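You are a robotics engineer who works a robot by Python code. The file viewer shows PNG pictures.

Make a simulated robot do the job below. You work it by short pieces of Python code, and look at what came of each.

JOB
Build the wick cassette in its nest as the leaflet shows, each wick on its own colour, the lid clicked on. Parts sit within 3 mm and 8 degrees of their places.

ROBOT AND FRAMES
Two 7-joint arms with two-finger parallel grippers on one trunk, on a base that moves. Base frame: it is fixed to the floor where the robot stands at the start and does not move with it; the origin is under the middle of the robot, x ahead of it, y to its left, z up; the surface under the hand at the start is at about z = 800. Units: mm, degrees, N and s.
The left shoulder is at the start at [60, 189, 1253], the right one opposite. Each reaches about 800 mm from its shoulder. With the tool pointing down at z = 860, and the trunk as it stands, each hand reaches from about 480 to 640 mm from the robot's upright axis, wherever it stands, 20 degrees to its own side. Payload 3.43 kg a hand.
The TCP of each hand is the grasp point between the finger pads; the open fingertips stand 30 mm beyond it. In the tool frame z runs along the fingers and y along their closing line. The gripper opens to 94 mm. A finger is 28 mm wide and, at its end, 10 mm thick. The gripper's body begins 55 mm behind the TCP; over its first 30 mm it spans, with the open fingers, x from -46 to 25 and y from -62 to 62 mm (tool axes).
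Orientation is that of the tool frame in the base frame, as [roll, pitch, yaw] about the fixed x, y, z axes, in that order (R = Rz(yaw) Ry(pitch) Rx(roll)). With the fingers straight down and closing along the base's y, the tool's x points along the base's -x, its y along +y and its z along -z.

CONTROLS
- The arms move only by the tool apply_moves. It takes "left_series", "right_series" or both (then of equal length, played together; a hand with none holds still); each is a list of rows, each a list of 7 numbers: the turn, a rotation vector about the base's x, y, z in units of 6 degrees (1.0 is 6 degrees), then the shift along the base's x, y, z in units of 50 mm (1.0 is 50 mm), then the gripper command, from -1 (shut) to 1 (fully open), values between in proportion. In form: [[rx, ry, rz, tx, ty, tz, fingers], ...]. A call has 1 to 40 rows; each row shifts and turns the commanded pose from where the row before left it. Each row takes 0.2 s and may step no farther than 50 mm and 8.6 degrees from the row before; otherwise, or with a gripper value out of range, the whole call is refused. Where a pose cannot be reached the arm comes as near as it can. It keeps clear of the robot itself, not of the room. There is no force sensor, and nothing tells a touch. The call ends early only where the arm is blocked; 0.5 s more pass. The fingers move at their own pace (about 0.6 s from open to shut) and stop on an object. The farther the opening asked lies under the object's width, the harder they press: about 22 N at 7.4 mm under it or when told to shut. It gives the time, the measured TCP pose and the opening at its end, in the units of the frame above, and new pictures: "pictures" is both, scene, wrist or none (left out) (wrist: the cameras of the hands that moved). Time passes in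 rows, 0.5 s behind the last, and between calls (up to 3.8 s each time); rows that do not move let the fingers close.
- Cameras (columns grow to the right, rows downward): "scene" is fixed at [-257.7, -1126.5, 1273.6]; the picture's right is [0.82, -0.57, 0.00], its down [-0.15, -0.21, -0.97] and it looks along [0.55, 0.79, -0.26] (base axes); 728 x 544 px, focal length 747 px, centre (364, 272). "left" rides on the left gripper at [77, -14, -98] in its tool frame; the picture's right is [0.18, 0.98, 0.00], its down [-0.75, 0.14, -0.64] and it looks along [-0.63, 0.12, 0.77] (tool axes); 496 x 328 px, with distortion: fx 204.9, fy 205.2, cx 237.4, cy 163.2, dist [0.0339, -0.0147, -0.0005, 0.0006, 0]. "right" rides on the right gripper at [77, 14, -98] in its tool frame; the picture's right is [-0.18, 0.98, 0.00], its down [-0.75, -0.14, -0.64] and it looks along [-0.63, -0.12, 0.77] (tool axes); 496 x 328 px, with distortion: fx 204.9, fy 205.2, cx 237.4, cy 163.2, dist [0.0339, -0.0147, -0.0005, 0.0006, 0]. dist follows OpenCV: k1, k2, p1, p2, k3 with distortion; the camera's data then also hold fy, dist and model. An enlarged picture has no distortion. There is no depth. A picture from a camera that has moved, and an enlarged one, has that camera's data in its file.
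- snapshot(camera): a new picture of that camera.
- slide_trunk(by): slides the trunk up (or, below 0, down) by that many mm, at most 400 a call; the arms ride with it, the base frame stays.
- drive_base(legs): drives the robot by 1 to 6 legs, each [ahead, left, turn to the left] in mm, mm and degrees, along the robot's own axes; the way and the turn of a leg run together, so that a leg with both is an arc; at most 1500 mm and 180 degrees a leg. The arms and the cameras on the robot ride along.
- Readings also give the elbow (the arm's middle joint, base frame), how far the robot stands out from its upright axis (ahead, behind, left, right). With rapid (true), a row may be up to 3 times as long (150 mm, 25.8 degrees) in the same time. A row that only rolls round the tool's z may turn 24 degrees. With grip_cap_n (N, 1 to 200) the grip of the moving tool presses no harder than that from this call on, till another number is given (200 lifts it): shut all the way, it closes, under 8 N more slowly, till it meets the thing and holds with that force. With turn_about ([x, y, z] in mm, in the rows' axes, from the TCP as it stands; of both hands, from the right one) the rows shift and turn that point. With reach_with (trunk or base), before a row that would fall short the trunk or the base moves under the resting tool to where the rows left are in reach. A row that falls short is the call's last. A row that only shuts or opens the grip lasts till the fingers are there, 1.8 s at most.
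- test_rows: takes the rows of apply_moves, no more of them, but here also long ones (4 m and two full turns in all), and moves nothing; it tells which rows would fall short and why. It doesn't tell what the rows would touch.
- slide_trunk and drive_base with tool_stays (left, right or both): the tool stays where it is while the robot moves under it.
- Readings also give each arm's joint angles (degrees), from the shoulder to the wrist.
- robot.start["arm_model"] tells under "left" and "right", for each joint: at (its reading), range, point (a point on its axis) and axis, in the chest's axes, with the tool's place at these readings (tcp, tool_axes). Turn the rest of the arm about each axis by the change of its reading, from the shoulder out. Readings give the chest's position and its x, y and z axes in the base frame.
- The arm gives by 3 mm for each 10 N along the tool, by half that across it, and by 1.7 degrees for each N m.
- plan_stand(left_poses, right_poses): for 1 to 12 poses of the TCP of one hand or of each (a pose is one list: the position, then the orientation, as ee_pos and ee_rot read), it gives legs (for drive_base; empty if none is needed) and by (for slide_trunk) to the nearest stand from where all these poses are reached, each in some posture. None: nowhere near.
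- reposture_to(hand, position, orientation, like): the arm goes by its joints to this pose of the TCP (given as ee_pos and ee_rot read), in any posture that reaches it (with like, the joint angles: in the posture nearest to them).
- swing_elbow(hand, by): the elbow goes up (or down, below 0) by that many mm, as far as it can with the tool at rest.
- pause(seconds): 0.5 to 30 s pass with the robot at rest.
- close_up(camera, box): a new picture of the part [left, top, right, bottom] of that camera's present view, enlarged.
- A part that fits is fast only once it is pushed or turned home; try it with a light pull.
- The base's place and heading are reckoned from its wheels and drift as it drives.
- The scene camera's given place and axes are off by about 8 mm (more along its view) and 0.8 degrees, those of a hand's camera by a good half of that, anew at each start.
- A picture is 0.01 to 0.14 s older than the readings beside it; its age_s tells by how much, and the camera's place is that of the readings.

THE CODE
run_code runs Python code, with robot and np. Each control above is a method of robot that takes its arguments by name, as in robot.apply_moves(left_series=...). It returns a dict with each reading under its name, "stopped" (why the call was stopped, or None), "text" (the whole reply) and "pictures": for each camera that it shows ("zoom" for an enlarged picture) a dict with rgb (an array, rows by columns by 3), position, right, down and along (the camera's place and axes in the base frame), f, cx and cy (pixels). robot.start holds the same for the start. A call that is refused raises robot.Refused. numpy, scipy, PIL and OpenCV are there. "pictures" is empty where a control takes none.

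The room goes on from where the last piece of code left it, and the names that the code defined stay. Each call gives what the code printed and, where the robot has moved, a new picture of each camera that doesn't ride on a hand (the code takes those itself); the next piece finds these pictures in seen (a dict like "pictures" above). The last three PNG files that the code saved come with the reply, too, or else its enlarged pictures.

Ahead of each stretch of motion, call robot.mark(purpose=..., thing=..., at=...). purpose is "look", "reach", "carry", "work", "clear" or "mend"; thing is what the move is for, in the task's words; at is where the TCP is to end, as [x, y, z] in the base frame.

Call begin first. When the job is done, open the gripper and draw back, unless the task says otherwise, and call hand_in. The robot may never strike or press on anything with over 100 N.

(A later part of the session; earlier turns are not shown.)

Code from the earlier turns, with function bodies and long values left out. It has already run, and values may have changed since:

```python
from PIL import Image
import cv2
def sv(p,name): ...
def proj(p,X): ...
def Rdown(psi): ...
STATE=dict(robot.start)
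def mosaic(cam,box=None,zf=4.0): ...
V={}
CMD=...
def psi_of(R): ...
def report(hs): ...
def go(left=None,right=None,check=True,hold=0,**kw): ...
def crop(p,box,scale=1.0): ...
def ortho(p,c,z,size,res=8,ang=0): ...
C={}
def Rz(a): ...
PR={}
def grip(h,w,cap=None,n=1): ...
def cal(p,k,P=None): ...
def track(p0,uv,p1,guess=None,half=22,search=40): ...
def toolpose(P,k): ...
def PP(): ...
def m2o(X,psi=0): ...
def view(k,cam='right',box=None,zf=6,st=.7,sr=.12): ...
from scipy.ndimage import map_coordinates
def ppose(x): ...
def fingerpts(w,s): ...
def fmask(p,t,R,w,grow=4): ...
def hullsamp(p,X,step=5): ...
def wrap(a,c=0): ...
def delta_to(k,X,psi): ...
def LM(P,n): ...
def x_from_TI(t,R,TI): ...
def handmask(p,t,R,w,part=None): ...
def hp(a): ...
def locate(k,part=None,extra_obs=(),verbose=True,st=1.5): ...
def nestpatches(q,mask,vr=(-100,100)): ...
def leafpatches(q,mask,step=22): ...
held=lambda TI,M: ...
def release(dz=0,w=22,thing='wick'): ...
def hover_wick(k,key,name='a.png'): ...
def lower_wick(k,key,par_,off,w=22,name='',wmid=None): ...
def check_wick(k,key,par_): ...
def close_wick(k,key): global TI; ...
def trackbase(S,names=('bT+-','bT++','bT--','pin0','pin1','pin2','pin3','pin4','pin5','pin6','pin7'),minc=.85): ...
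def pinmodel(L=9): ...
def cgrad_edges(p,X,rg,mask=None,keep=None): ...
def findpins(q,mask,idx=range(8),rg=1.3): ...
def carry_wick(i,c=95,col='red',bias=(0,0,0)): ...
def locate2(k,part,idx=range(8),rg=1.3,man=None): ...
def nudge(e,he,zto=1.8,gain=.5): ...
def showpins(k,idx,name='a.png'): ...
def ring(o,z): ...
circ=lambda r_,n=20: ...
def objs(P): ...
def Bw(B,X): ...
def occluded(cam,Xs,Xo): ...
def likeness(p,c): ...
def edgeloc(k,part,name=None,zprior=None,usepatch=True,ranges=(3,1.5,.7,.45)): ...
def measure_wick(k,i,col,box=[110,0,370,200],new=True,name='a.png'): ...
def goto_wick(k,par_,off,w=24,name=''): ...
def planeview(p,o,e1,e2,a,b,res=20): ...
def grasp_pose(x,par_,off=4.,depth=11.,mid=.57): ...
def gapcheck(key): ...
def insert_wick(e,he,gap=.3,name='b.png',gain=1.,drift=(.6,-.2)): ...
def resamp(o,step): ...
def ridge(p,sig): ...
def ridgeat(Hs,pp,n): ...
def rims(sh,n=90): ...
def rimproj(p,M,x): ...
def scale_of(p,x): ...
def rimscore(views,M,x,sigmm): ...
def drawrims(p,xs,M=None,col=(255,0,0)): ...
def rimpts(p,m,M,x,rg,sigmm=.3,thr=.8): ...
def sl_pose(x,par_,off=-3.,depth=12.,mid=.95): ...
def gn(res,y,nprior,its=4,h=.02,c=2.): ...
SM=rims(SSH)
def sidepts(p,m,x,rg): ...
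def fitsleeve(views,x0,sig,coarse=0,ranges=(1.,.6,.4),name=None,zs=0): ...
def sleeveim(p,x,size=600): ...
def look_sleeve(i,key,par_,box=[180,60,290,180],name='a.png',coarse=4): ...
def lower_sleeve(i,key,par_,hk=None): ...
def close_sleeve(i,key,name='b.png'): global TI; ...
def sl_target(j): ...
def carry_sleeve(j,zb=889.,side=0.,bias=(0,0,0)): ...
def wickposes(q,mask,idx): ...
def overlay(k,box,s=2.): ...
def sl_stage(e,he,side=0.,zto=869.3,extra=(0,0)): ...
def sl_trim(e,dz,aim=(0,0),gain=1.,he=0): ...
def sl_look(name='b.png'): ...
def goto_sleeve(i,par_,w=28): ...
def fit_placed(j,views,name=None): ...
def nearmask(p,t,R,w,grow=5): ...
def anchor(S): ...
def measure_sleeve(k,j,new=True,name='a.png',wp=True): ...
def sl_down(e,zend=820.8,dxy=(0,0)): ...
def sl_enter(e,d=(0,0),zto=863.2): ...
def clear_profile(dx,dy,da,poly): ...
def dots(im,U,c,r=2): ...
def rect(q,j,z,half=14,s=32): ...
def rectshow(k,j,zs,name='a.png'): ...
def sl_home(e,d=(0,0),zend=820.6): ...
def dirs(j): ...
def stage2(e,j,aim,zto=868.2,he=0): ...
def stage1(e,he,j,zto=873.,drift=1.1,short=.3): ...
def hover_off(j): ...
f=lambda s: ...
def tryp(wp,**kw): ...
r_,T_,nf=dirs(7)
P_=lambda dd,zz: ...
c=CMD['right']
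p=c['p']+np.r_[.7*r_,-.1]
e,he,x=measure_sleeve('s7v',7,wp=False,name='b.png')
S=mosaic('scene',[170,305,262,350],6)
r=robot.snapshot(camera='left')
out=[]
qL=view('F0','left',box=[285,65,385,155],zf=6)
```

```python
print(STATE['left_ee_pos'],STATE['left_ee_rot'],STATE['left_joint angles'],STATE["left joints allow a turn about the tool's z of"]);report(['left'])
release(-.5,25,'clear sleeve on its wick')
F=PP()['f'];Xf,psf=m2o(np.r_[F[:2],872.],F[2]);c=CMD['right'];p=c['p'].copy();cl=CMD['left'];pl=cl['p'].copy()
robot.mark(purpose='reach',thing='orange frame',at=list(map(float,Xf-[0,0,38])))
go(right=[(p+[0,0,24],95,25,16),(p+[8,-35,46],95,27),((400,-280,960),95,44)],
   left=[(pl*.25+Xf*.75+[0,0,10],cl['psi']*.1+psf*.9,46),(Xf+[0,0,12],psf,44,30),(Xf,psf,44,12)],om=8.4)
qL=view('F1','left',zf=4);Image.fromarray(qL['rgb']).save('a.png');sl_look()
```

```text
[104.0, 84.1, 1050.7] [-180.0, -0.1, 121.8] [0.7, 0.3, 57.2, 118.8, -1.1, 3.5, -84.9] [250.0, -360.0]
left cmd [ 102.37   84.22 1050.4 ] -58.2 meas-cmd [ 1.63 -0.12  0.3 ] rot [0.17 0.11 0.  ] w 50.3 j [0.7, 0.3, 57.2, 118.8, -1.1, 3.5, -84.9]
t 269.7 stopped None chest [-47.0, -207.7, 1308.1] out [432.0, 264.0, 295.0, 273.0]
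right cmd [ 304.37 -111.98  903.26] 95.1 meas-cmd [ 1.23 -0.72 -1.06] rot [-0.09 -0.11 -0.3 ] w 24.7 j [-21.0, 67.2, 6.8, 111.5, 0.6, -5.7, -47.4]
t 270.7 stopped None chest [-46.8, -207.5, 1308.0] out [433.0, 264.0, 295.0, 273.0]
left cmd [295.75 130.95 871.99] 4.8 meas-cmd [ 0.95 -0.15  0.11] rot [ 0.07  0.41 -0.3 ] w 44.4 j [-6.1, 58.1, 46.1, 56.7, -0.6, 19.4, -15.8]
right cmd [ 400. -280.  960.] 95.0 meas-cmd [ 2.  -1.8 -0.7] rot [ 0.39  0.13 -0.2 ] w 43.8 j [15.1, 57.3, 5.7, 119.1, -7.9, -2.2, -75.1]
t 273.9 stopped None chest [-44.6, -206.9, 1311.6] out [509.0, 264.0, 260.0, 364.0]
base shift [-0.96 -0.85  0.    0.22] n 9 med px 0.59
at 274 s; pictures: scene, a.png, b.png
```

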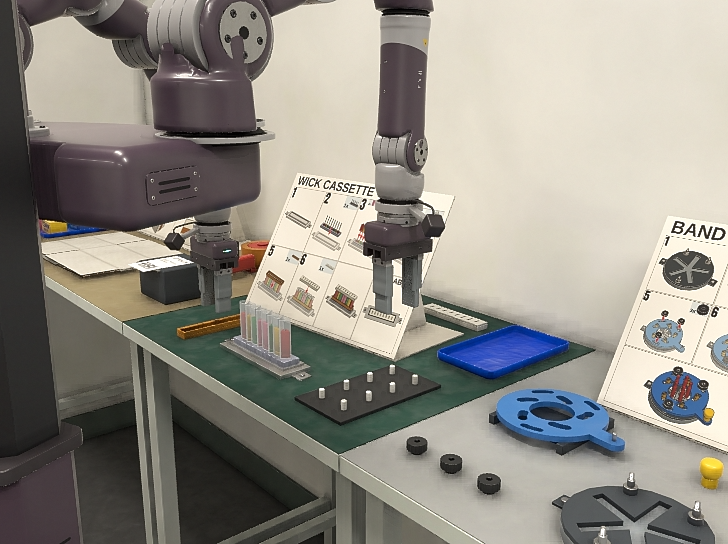

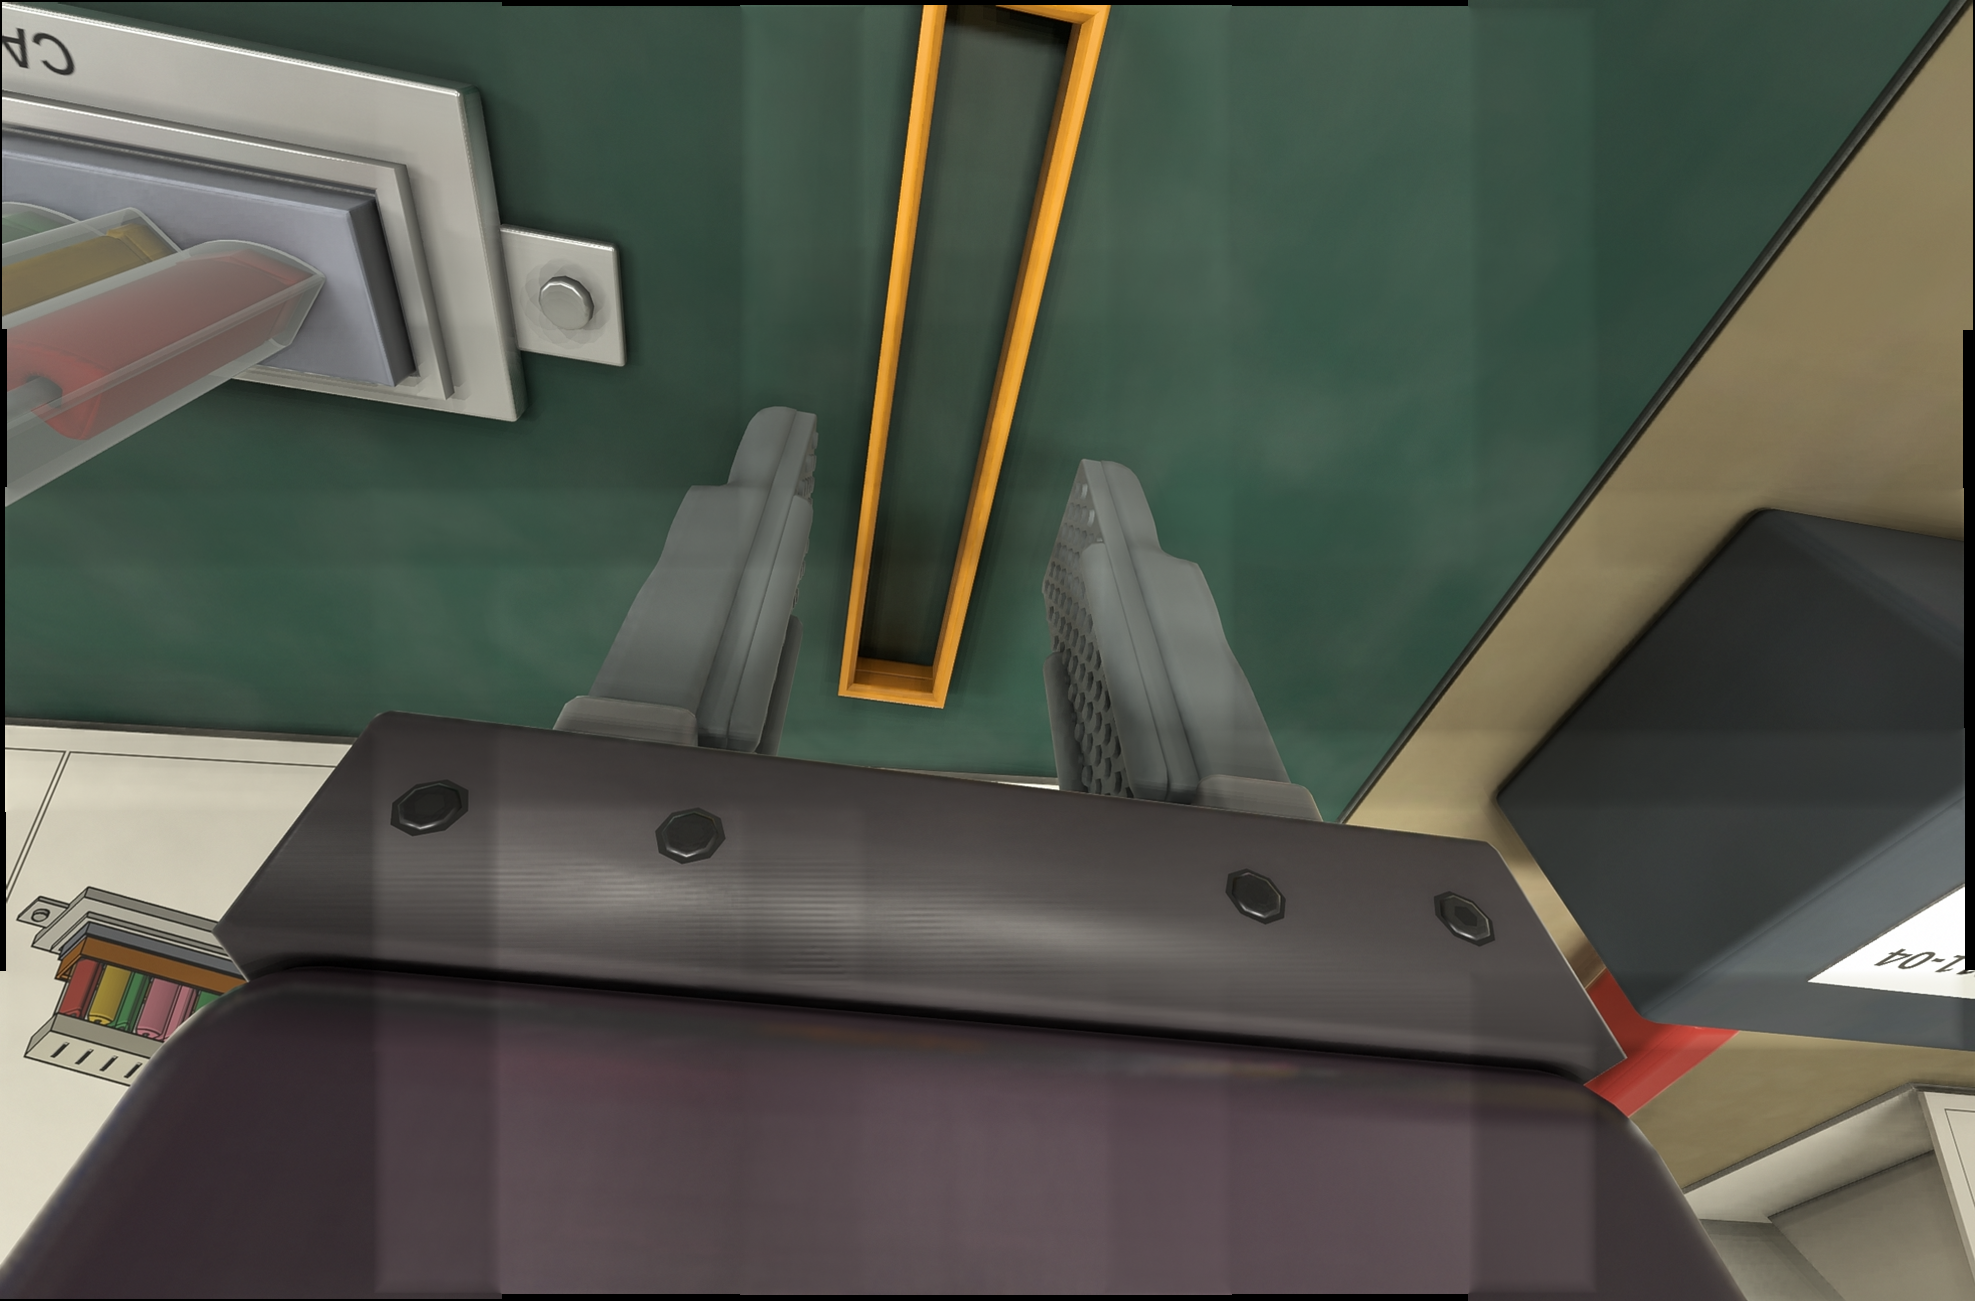

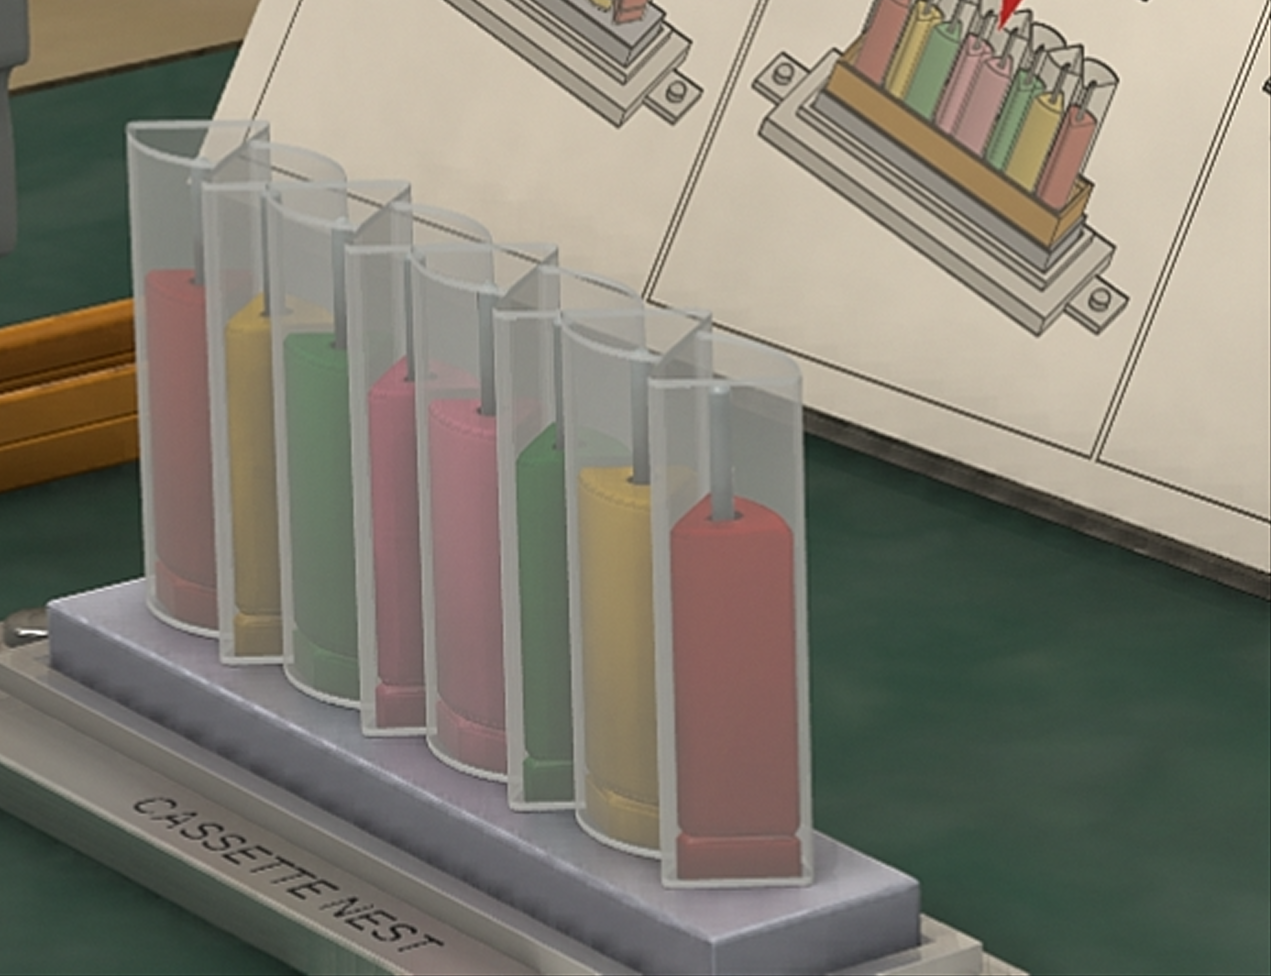

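```python
PR['B'][0]=np.array([298.89,-50.85,809.5,-85.17]);anchor(C['s7uS']);trackbase(C['last'],minc=.7)
```

```text
base shift [ 0.16  0.02  0.   -0.12] n 10 med px 0.23
at 274 s; pictures: none, as the robot has not moved
```

```python
from scipy.ndimage import gaussian_filter
def boxpts(d): return np.array([(a*d[0],b*d[1],-c*d[2]) for a in(-1,1) for b in(-1,1) for c in(0,1)],float)
def orange(p):
    a=p['rgb'].astype(float)+6;return gaussian_filter(100*np.log(a[...,0]/a[...,2])*.5+100*np.log(a[...,0]/a[...,1])*.5,.7)
def fitbox(views,x0,d,sig,ranges=(3,1.5,.7,.5),name=None,thr=3,dsig=None,show=None):
    """views: (picture, mask, likeness); x: centre of top face, heading, tilts"""
    x=np.r_[x0,d].astype(float);x0=x.copy();sig=np.r_[sig,dsig if dsig is not None else [.001]*3]
    for rg in ranges:
        D=[];t,R=ppose(x);Xw=t+boxpts(x[6:])@R.T
        for p,m,L in views:
            sc=scale_of(p,t);a,b,f,n,u=hullsamp(p,Xw,sc*1.5);da=(Xw[a]-p['position'])@p['along'];db=(Xw[b]-p['position'])@p['along'];f=f/db/(f/db+(1-f)/da)
            cc=proj(p,Xw[a]*(1-f[:,None])+Xw[b]*f[:,None]);Hh,Ww=L.shape;ok=(cc[:,0]>10)&(cc[:,1]>12)&(cc[:,0]<Ww-10)&(cc[:,1]<Hh-10)
            if m is not None: ok&=map_coordinates(m,[cc[:,1],cc[:,0]],order=0,mode='nearest')==0
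            ss=np.arange(-rg*sc-2,rg*sc+2.01,.5);pp=cc[:,None]+n[:,None]*ss[None,:,None];v=map_coordinates(L,[pp[...,1],pp[...,0]],order=1,mode='nearest')
            g=(v[:,:-4]-v[:,4:])/2;sm=ss[2:-2];j=g.argmax(1);gm=g.max(1);wv=np.clip(g-gm[:,None]*.6,0,None)*(np.abs(sm[None]-sm[j][:,None])<3);off=(wv*sm).sum(1)/np.maximum(wv.sum(1),1e-6)
            ok&=(gm>thr)&(j>0)&(j<len(sm)-1);D.append((p,a[ok],b[ok],f[ok],(cc+n*off[:,None])[ok],n[ok],sc))
        def res(y):
            t,R=ppose(y);X=t+boxpts(y[6:])@R.T
            return np.r_[np.concatenate([((proj(p,X[a]*(1-f[:,None])+X[b]*f[:,None])-e)*n).sum(1)/sc/.4 for p,a,b,f,e,n,sc in D]),(y-x0)/sig]
        x,r0=gn(res,x,9,c=max(.5,rg))
    print('box',x,'n',[len(dd[1]) for dd in D],'med %.2f'%(np.median(np.abs(r0[:-9]))*.4))
    ims=[]
    t,R=ppose(x);Xw=t+boxpts(x[6:])@R.T
    for p,a,b,f,e,n,sc in D:
        im=p['rgb'].copy()
        for u in proj(p,Xw[a]*(1-f[:,None])+Xw[b]*f[:,None]): cv2.circle(im,tuple(int(round(v)) for v in u),1,(0,255,255),-1)
        U=proj(p,Xw)
        for u in U: cv2.circle(im,tuple(int(round(v)) for v in u),2,(255,0,0),-1)
        lo=np.maximum(U.min(0)-60,0).astype(int);hi=(U.max(0)+60).astype(int);im=im[lo[1]:hi[1],lo[0]:hi[0]];ims.append(cv2.resize(im,None,fx=900/im.shape[0],fy=900/im.shape[0],interpolation=cv2.INTER_CUBIC) if im.shape[0]>im.shape[1]*.7 else np.pad(im2:=cv2.resize(im,None,fx=1200/im.shape[1],fy=1200/im.shape[1],interpolation=cv2.INTER_CUBIC),((0,900-im2.shape[0]),(0,0),(0,0))))
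    if name: Image.fromarray(np.hstack([i[:900] for i in ims])[:,:2000]).save(name)
    return x
q=view('F2','left',box=[180,0,310,200],zf=6);t,R=toolpose(PP(),'F2');w=V['F2']['w']
FD=np.array([75.39,14.1,13.2]);F=PP()['f']
x=fitbox([(q,fmask(q,t,R,w,4),orange(q))],[F[0],F[1],814.25,F[2],0,0],FD,[5,5,.5,3,.01,.3],name='a.png')
print('frame in tool',R.T@(x[:3]-t),'yaw',wrap(x[3]-psi_of(R)),'tool',t,R[:,2])
```

```text
box [294.91 133.13 815.62   4.97   0.    -0.16  75.39  14.1   13.2 ] n [237] med 0.04
frame in tool [ 0.11 -0.25 55.63] yaw 0.30699248123278267 tool [295.4  133.32 871.26] [-0.01  0.   -1.  ]
at 274 s; pictures: a.png
```

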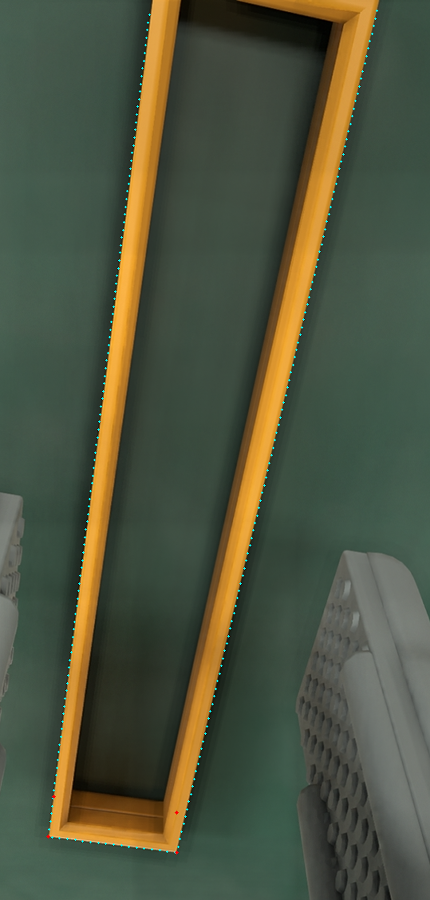

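```python
d,dp=delta_to('F2',np.r_[np.array([295.9,133.2])-4*np.array([.996,.087]),834.3],4.97);c=CMD['left'];print(d,dp)
robot.mark(purpose='reach',thing='orange frame',at=list(map(float,c['p']+d)))
go(left=[(c['p']+d+[0,0,14],c['psi']+dp,40,20),(c['p']+d,c['psi']+dp,37,8)])
q=view('F3','left',box=[170,0,330,200],zf=6);t,R=toolpose(PP(),'F3');w=V['F3']['w']
x=fitbox([(q,handmask(q,t,R,w),orange(q))],[295.5,133.2,814.25,F[2],0,0],FD+[.12,.12,0],[5,5,.5,3,.01,.3],name='a.png')
print('frame in tool',R.T@(x[:3]-t),'yaw',wrap(x[3]-psi_of(R)),'tool',t,R[:,2])
S=mosaic('scene',[170,280,262,350],6);qs=cal(S,'S');im=qs['rgb'].copy()
for s in (1,-1):
    for u in proj(qs,t+fingerpts(w,s)@R.T): cv2.circle(im,tuple(int(round(v)) for v in u),1,(255,0,0),-1)
Image.fromarray(im).resize((im.shape[1]*2,im.shape[0]*2),Image.LANCZOS).save('b.png')
```

```text
[ -3.48  -0.46 -36.96] 0.30650828739393887
left cmd [292.27 130.49 835.03] 5.1 meas-cmd [ 0.33 -0.89 -0.33] rot [ 0.08  0.21 -0.  ] w 37.3 j [-6.0, 65.9, 44.6, 51.8, -0.4, 17.8, -15.5]
t 275.3 stopped None chest [-44.6, -206.9, 1311.6] out [506.0, 264.0, 260.0, 363.0]
box [295.07 132.82 814.29   5.04   0.    -0.32  75.51  14.22  13.2 ] n [213] med 0.04
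frame in tool [-3.98  0.31 19.83] yaw -0.22297004318212998 tool [291.21 132.12 834.14] [-0.  0. -1.]
at 275 s; pictures: scene, a.png, b.png
```

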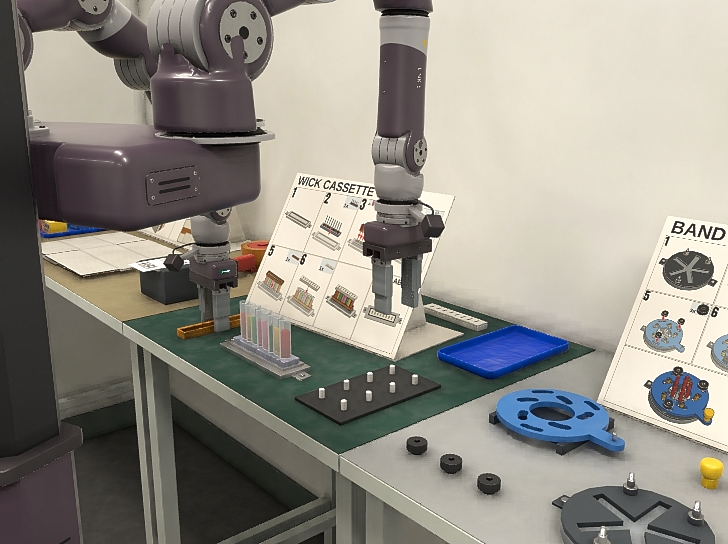

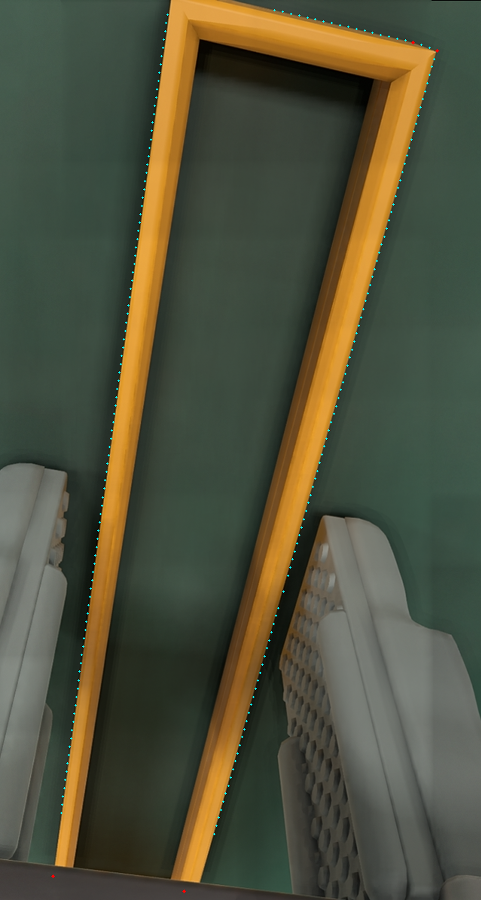

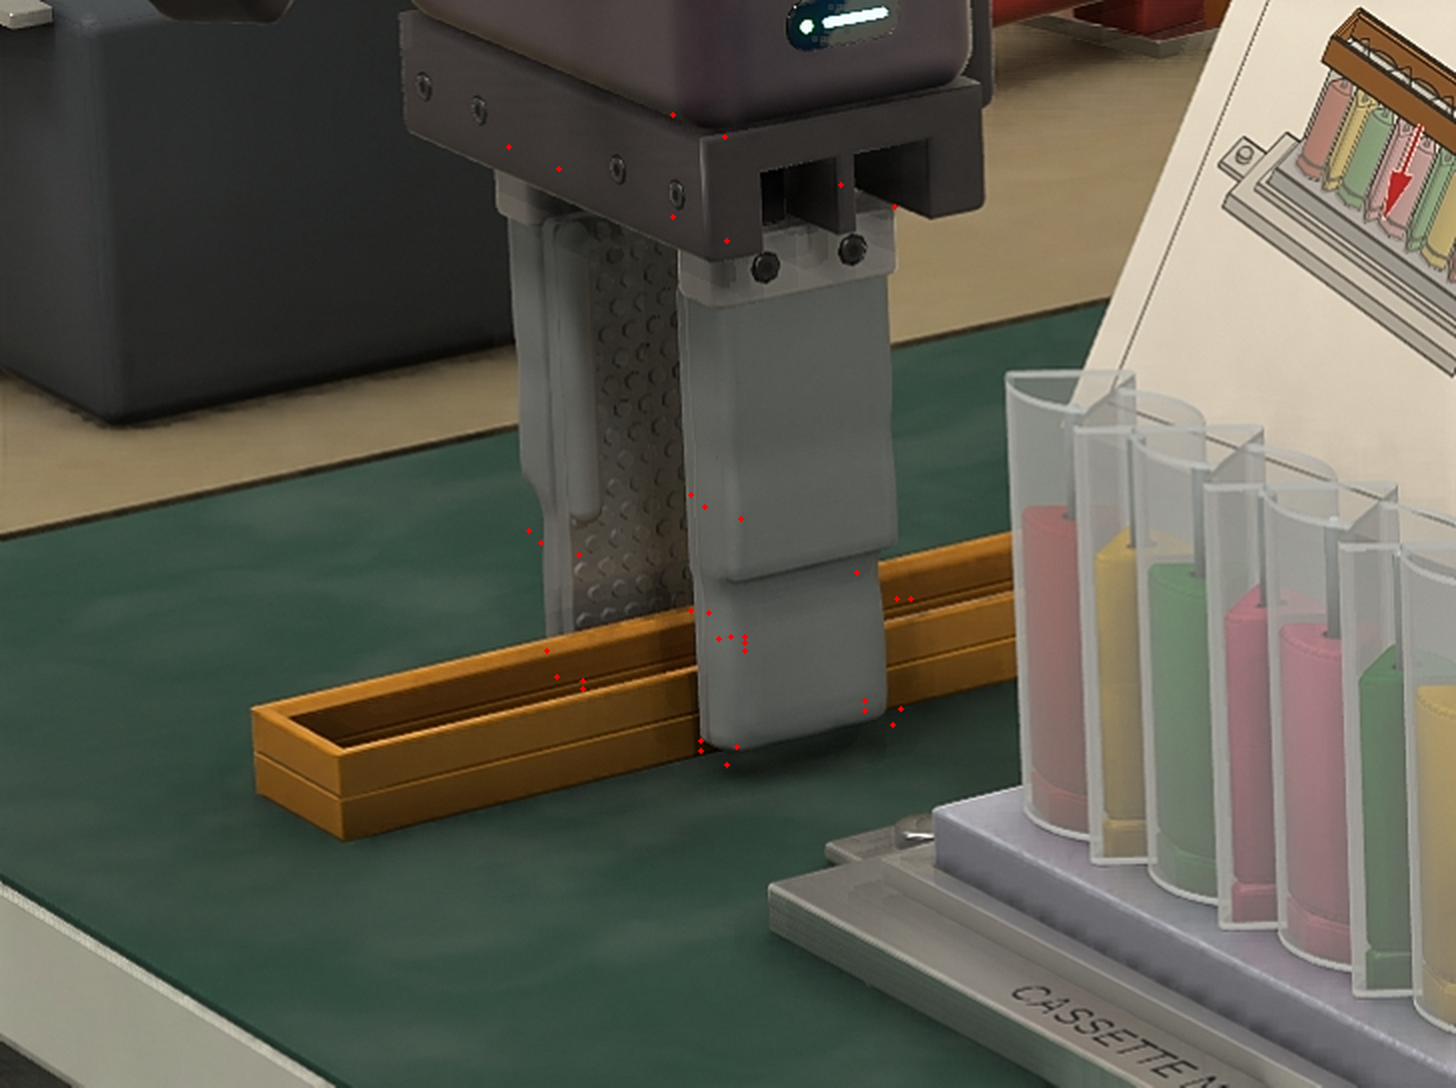

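```python
grip('left',0,cap=12)
q=view('F4','left',box=[170,0,330,200],zf=6);t,R=toolpose(PP(),'F4');w=V['F4']['w']
x=fitbox([(q,handmask(q,t,R,w),orange(q))],[295.1,132.9,814.25,F[2],0,0],FD+[.12,.12,0],[5,5,.5,3,.01,.3],name='a.png')
tw,Rw=ppose(x);TF=(R.T@(tw-t),R.T@Rw);print('frame in tool',TF[0],'yaw',wrap(x[3]-psi_of(R)),'tool',t,R[:,2])
assert 26<w<29.5
B=PP()['B'];psT=B[3]-wrap(x[3]-psi_of(R));RT=Rdown(psT).as_matrix();XT=np.r_[B[:2],891+13.2]-RT@TF[0];XT,psT=m2o(XT,psT);print(XT,psT)
c=CMD['left'];p0=c['p'].copy();a0=c['psi'];f=lambda s:a0+(psT-a0)*s;XT=XT+[0,0,.7]
wp=[(p0+[0,0,22],a0,0,20),(p0+[0,-4,75],f(.3),0),((p0[0]+1,p0[1]-45,936),f(.65),0),((XT[0]-2,XT[1]+22,936),f(.98),0),((XT[0],XT[1],932),psT,0,20),(XT,psT,0,8)]
robot.mark(purpose='carry',thing='orange frame over the sleeves',at=list(map(float,XT-[0,0,70.7])))
go(left=wp,om=8.)
q=view('F5','left',box=[110,0,380,200],zf=6);Image.fromarray(q['rgb']).save('a.png');C['F5S']=mosaic('scene',[205,255,326,380],6);S=C['F5S'];Image.fromarray(S['rgb']).resize((S['rgb'].shape[1]*2,S['rgb'].shape[0]*2),Image.LANCZOS).save('b.png')
```

```text
left cmd [292.27 130.49 835.03] 5.1 meas-cmd [ 0.53 -1.09 -0.03] rot [ 0.07  0.31 -0.1 ] w 28.0 j [-6.1, 65.9, 44.4, 51.8, -0.6, 18.0, -15.3]
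t 276.1 stopped None chest [-44.6, -206.9, 1311.6] out [506.0, 264.0, 260.0, 363.0]
box [294.7  132.24 814.44   5.15   0.    -0.07  75.51  14.22  13.2 ] n [137] med 0.03
frame in tool [-2.92 -0.09 20.22] yaw -0.01740949637357403 tool [291.9  132.05 834.67] [-0.01  0.   -1.  ]
[299.68 -50.29 924.41] -85.43801649644742
left cmd [299.68 -50.29 925.11] -85.44 meas-cmd [ 1.12 -1.31  0.59] rot [ 0.32 -0.27  0.14] w 27.9 j [-32.9, 44.3, 49.5, 69.1, -1.3, 16.8, -78.1]
t 280.2 stopped None chest [-45.5, -208.8, 1310.2] out [436.0, 264.0, 278.0, 364.0]
at 280 s; pictures: scene, a.png, b.png
```

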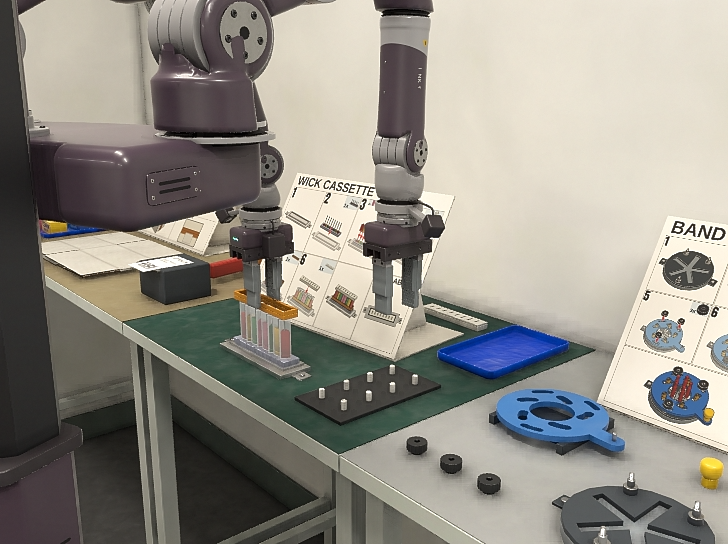

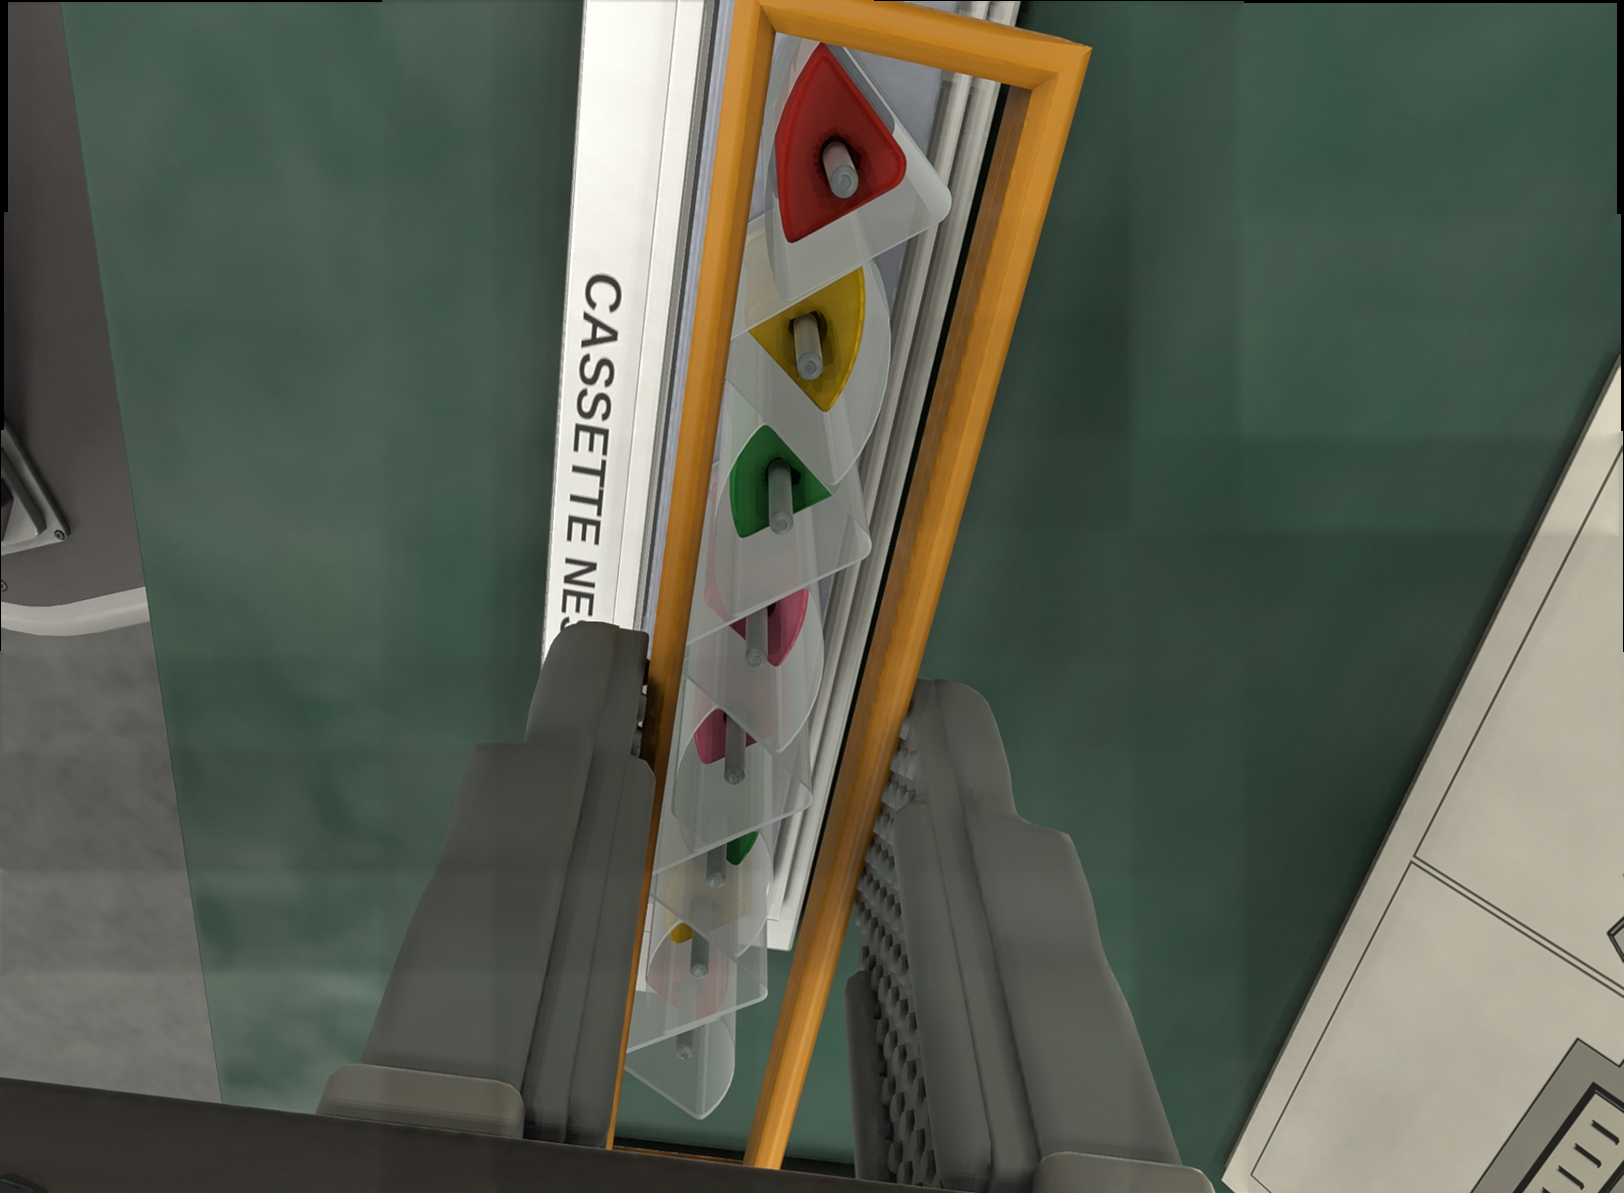

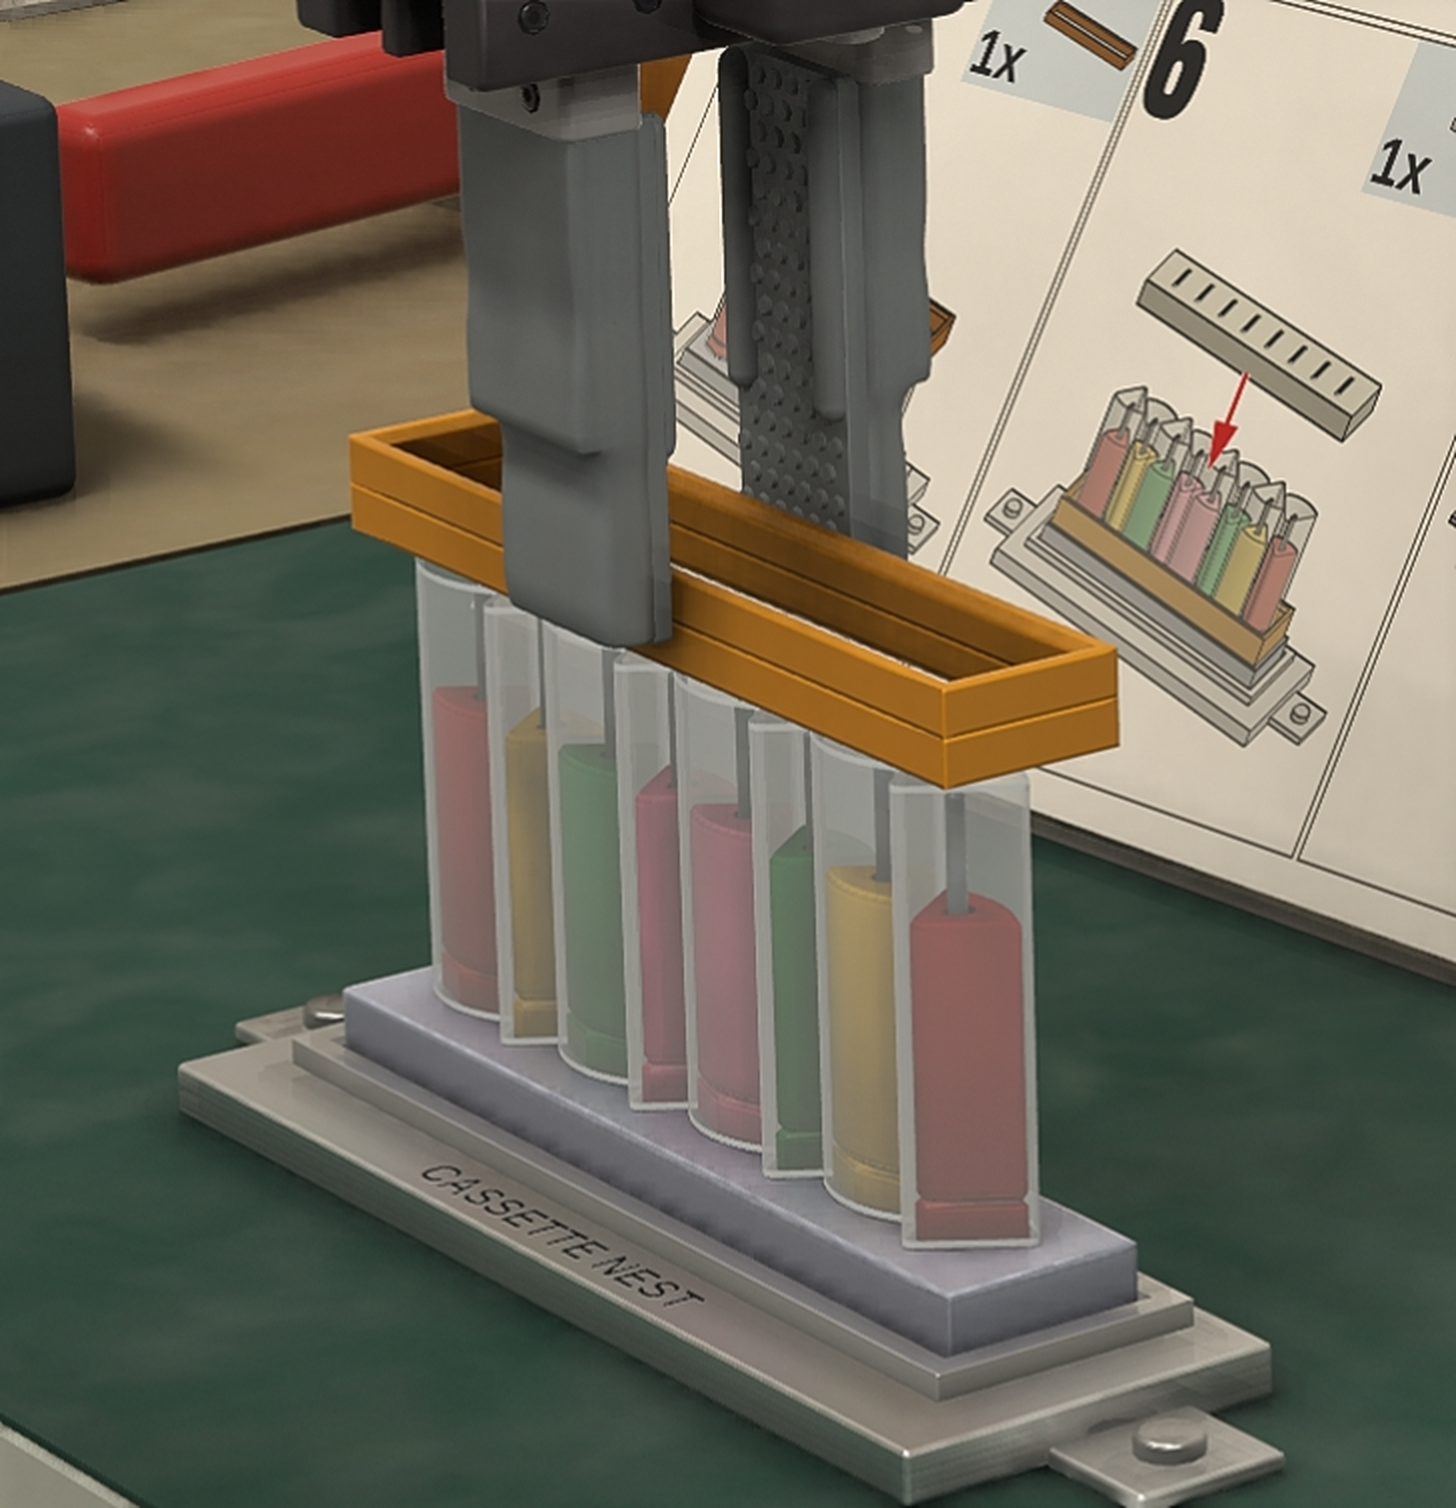

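```python
def pinloc(k,U,sp=1.0):
    p=V[k];P=PP();X=np.array([LM(P,'B:pin%d'%i) for i in U])+[0,0,.3];u=np.array(list(U.values()),float)
    def res(y):
        Q=dict(P);Q[k+'_t']=y[:3];Q[k+'_r']=y[3:];return np.r_[(proj(cal(p,k,Q),X)-u).ravel()/sp,y[:3]/1.5,y[3:]/.15]
    y,r0=gn(res,np.zeros(6),6,6,c=3);PR[k+'_t'][0]=y[:3].copy();PR[k+'_r'][0]=y[3:].copy();print('pinloc',y,'rms px %.2f'%np.sqrt(np.mean(r0[:-6]**2)));return cal(p,k)
def frame_measure(k,x0=None,name='a.png'):
    q=cal(V[k],k);qs=cal(C[k+'S'],'S');t,R=toolpose(PP(),k);w=V[k]['w']
    x0=x_from_TI(t,R,TF)
    x1=fitbox([(q,handmask(q,t,R,w),orange(q))],x0,FD+[.12,.12,0],[2,2,.3,1,.3,.2])
    x=fitbox([(q,handmask(q,t,R,w),orange(q)),(qs,fmask(qs,t,R,w,4),orange(qs))],x1[:6],FD+[.12,.12,.1],[2,2,2,1,1,1],name=name,ranges=(2,1,.6))
    B=PP()['B'];A=Rz(B[3]+90)
    for nm,xx in (('wrist',x1),('both',x)):
        tw,Rw=ppose(xx);b=tw-xx[8]*Rw[:,2];e=A.T@(b-np.r_[B[:2],0]);print(nm,'bottom across/along/z',e,'heading %.2f'%wrap(xx[3]-B[3]),'tilt',xx[4:6])
    return e,x
q=pinloc('F5',{0:(843,183),1:(809,367),2:(781,522),3:(756,657),4:(734,774),5:(715,878),6:(699,970),7:(684,1051)})
e,x=frame_measure('F5')
B=PP()['B'];im=ortho(q,B[:2],885.4,(40,170),11,B[3]+90).copy();A=Rz(B[3]+90);tw,Rw=ppose(x)
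def o2p(X): L=(X-np.r_[B[:2],0])@A;return np.c_[170*11/2-L[:,1]*11,40*11/2-L[:,0]*11]
for hx,hy,col in((73.4,12.1,(0,255,0)),(71.9,10.6,(255,0,0))):
    cv2.polylines(im,[o2p(tw+np.array([(hx,hy,-13.2),(-hx,hy,-13.2),(-hx,-hy,-13.2),(hx,-hy,-13.2)])@Rw.T).round().astype(np.int32)],True,col,1)
for j in range(8):
    X0,a0=sl_target(j)
    for u in o2p(X0+SM[0][::2]@Rz(a0).T): cv2.circle(im,(int(round(u[0])),int(round(u[1]))),1,(0,0,255),-1)
Image.fromarray(im).save('b.png')
```

```text
pinloc [ 0.04 -0.1   0.69  0.09  0.01 -0.2 ] rms px 0.51
box [300.47 -51.57 904.88 -85.51  -0.25  -0.16  75.51  14.22  13.2 ] n [138] med 0.04
box [300.56 -51.59 904.16 -85.44   0.16  -0.51  75.51  14.22  13.3 ] n [138, 109] med 0.03
wrist bottom across/along/z [  1.39  -0.92 891.68] heading -0.21 tilt [-0.25 -0.16]
both bottom across/along/z [  1.56  -0.86 890.86] heading -0.15 tilt [ 0.16 -0.51]
at 280 s; pictures: a.png, b.png
```

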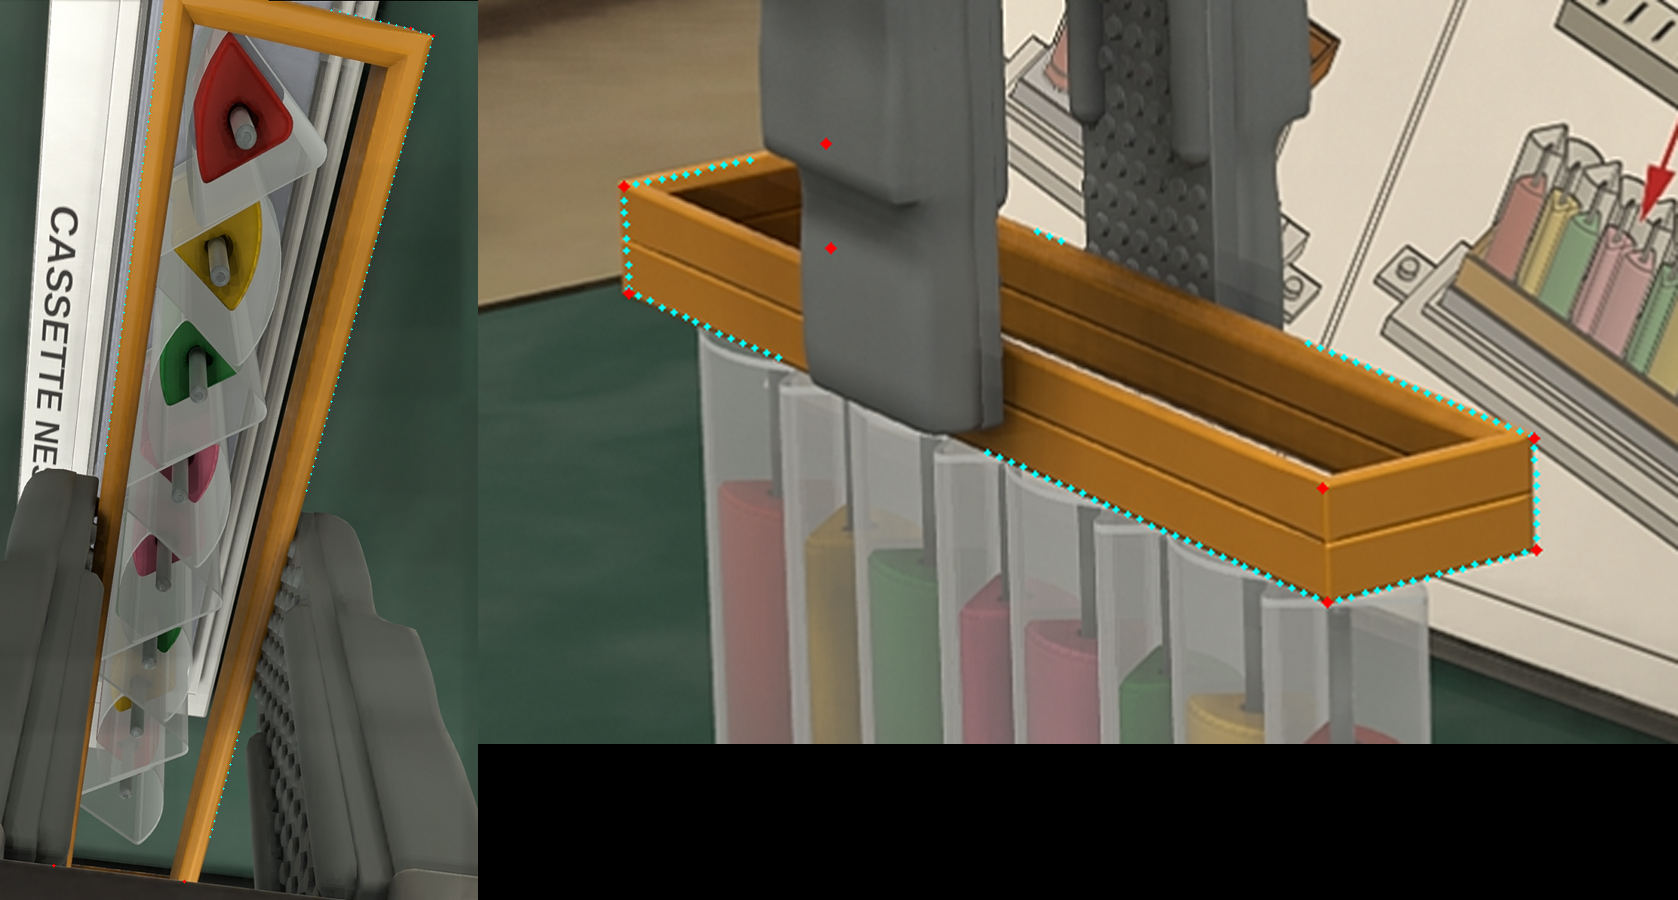

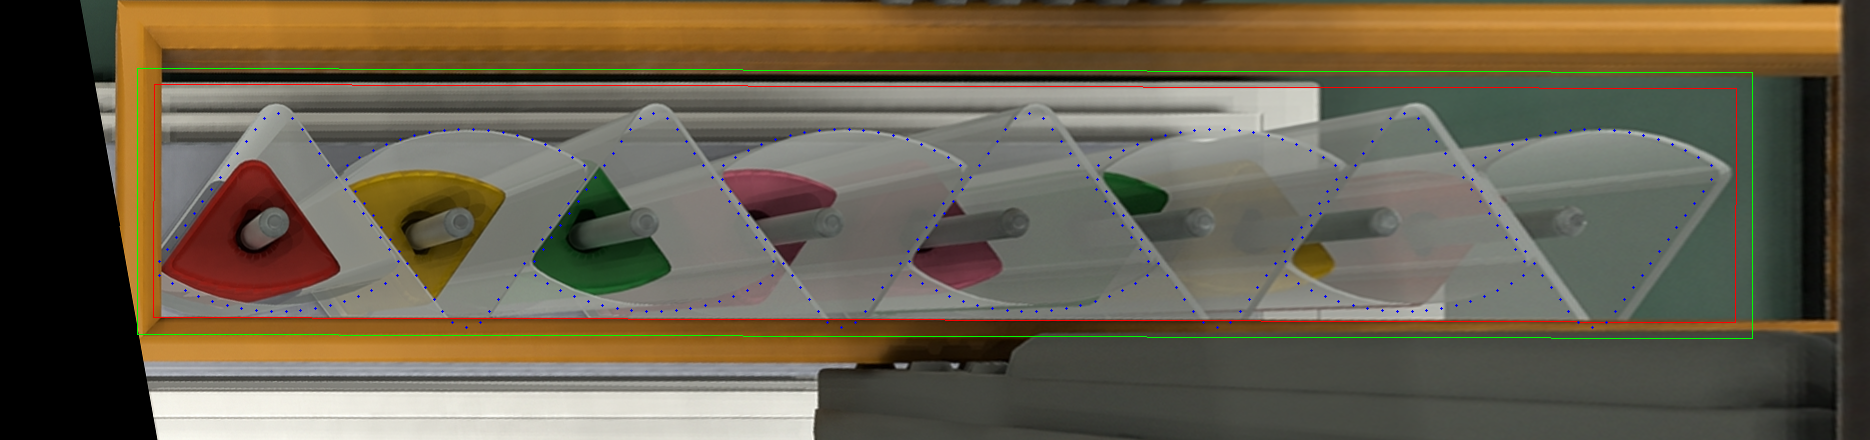

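```python
def pintrack(k,k0,U0):
    q0=cal(V[k0],k0);q1=cal(V[k],k);U={}
    for i in U0:
        X=LM(PP(),'B:pin%d'%i)+[0,0,.3];g=proj(q1,X)
        try: u,cc=track(q0,np.array(U0[i],float),q1,g,half=14,search=22)
        except Exception as ex_: continue
        if cc>.7: U[i]=u
    return U
U5={0:(843,183),1:(809,367),2:(781,522),3:(756,657),4:(734,774),5:(715,878),6:(699,970),7:(684,1051)}
c=CMD['left'];A=Rz(B[3]+90)
go(left=[(c['p']+A@[-1.1,.1,-4.3],c['psi']+.1,0,2.2)],ease=False)
view('F6','left',box=[110,0,380,200],zf=6);C['F6S']=mosaic('scene',[205,255,326,380],6);trackbase(C['F6S'],names=('bT+-','bT++','bT--'),minc=.8)
U6=pintrack('F6','F5',U5);print(len(U6));q=pinloc('F6',U6);e,x=frame_measure('F6')
def frame_ortho(k,x,z=885.4,name='b.png'):
    q=cal(V[k],k);B=PP()['B'];im=ortho(q,B[:2],z,(40,170),11,B[3]+90).copy();A=Rz(B[3]+90);tw,Rw=ppose(x)
    def o2p(X): L=(X-np.r_[B[:2],0])@A;return np.c_[170*11/2-L[:,1]*11,40*11/2-L[:,0]*11]
    for hx,hy,col in((73.4,12.1,(0,255,0)),(71.9,10.6,(255,0,0))):
        cv2.polylines(im,[o2p(tw+np.array([(hx,hy,-13.2),(-hx,hy,-13.2),(-hx,-hy,-13.2),(hx,-hy,-13.2)])@Rw.T).round().astype(np.int32)],True,col,1)
    Image.fromarray(im).save(name)
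frame_ortho('F6',x)
```

```text
left cmd [298.57 -50.28 920.81] -85.34 meas-cmd [ 0.33 -1.22 -1.31] rot [ 0.32 -0.17  0.04] w 27.9 j [-33.1, 44.8, 49.7, 68.9, -1.3, 16.3, -78.0]
t 281.2 stopped None chest [-45.6, -208.9, 1310.2] out [434.0, 264.0, 278.0, 364.0]
base shift [ 0.13  0.1   0.   -0.14] n 3 med px 0.08
7
pinloc [-0.45 -0.16  1.54  0.12  0.01 -0.23] rms px 0.94
box [297.61 -51.97 901.11 -85.54  -0.25  -0.06  75.51  14.22  13.2 ] n [137] med 0.04
box [297.7  -52.   900.4  -85.47   0.14  -0.54  75.51  14.22  13.3 ] n [138, 107] med 0.03
wrist bottom across/along/z [ -1.5   -1.16 887.91] heading -0.23 tilt [-0.25 -0.06]
both bottom across/along/z [ -1.29  -1.12 887.1 ] heading -0.16 tilt [ 0.14 -0.54]
at 281 s; pictures: scene, a.png, b.png
```

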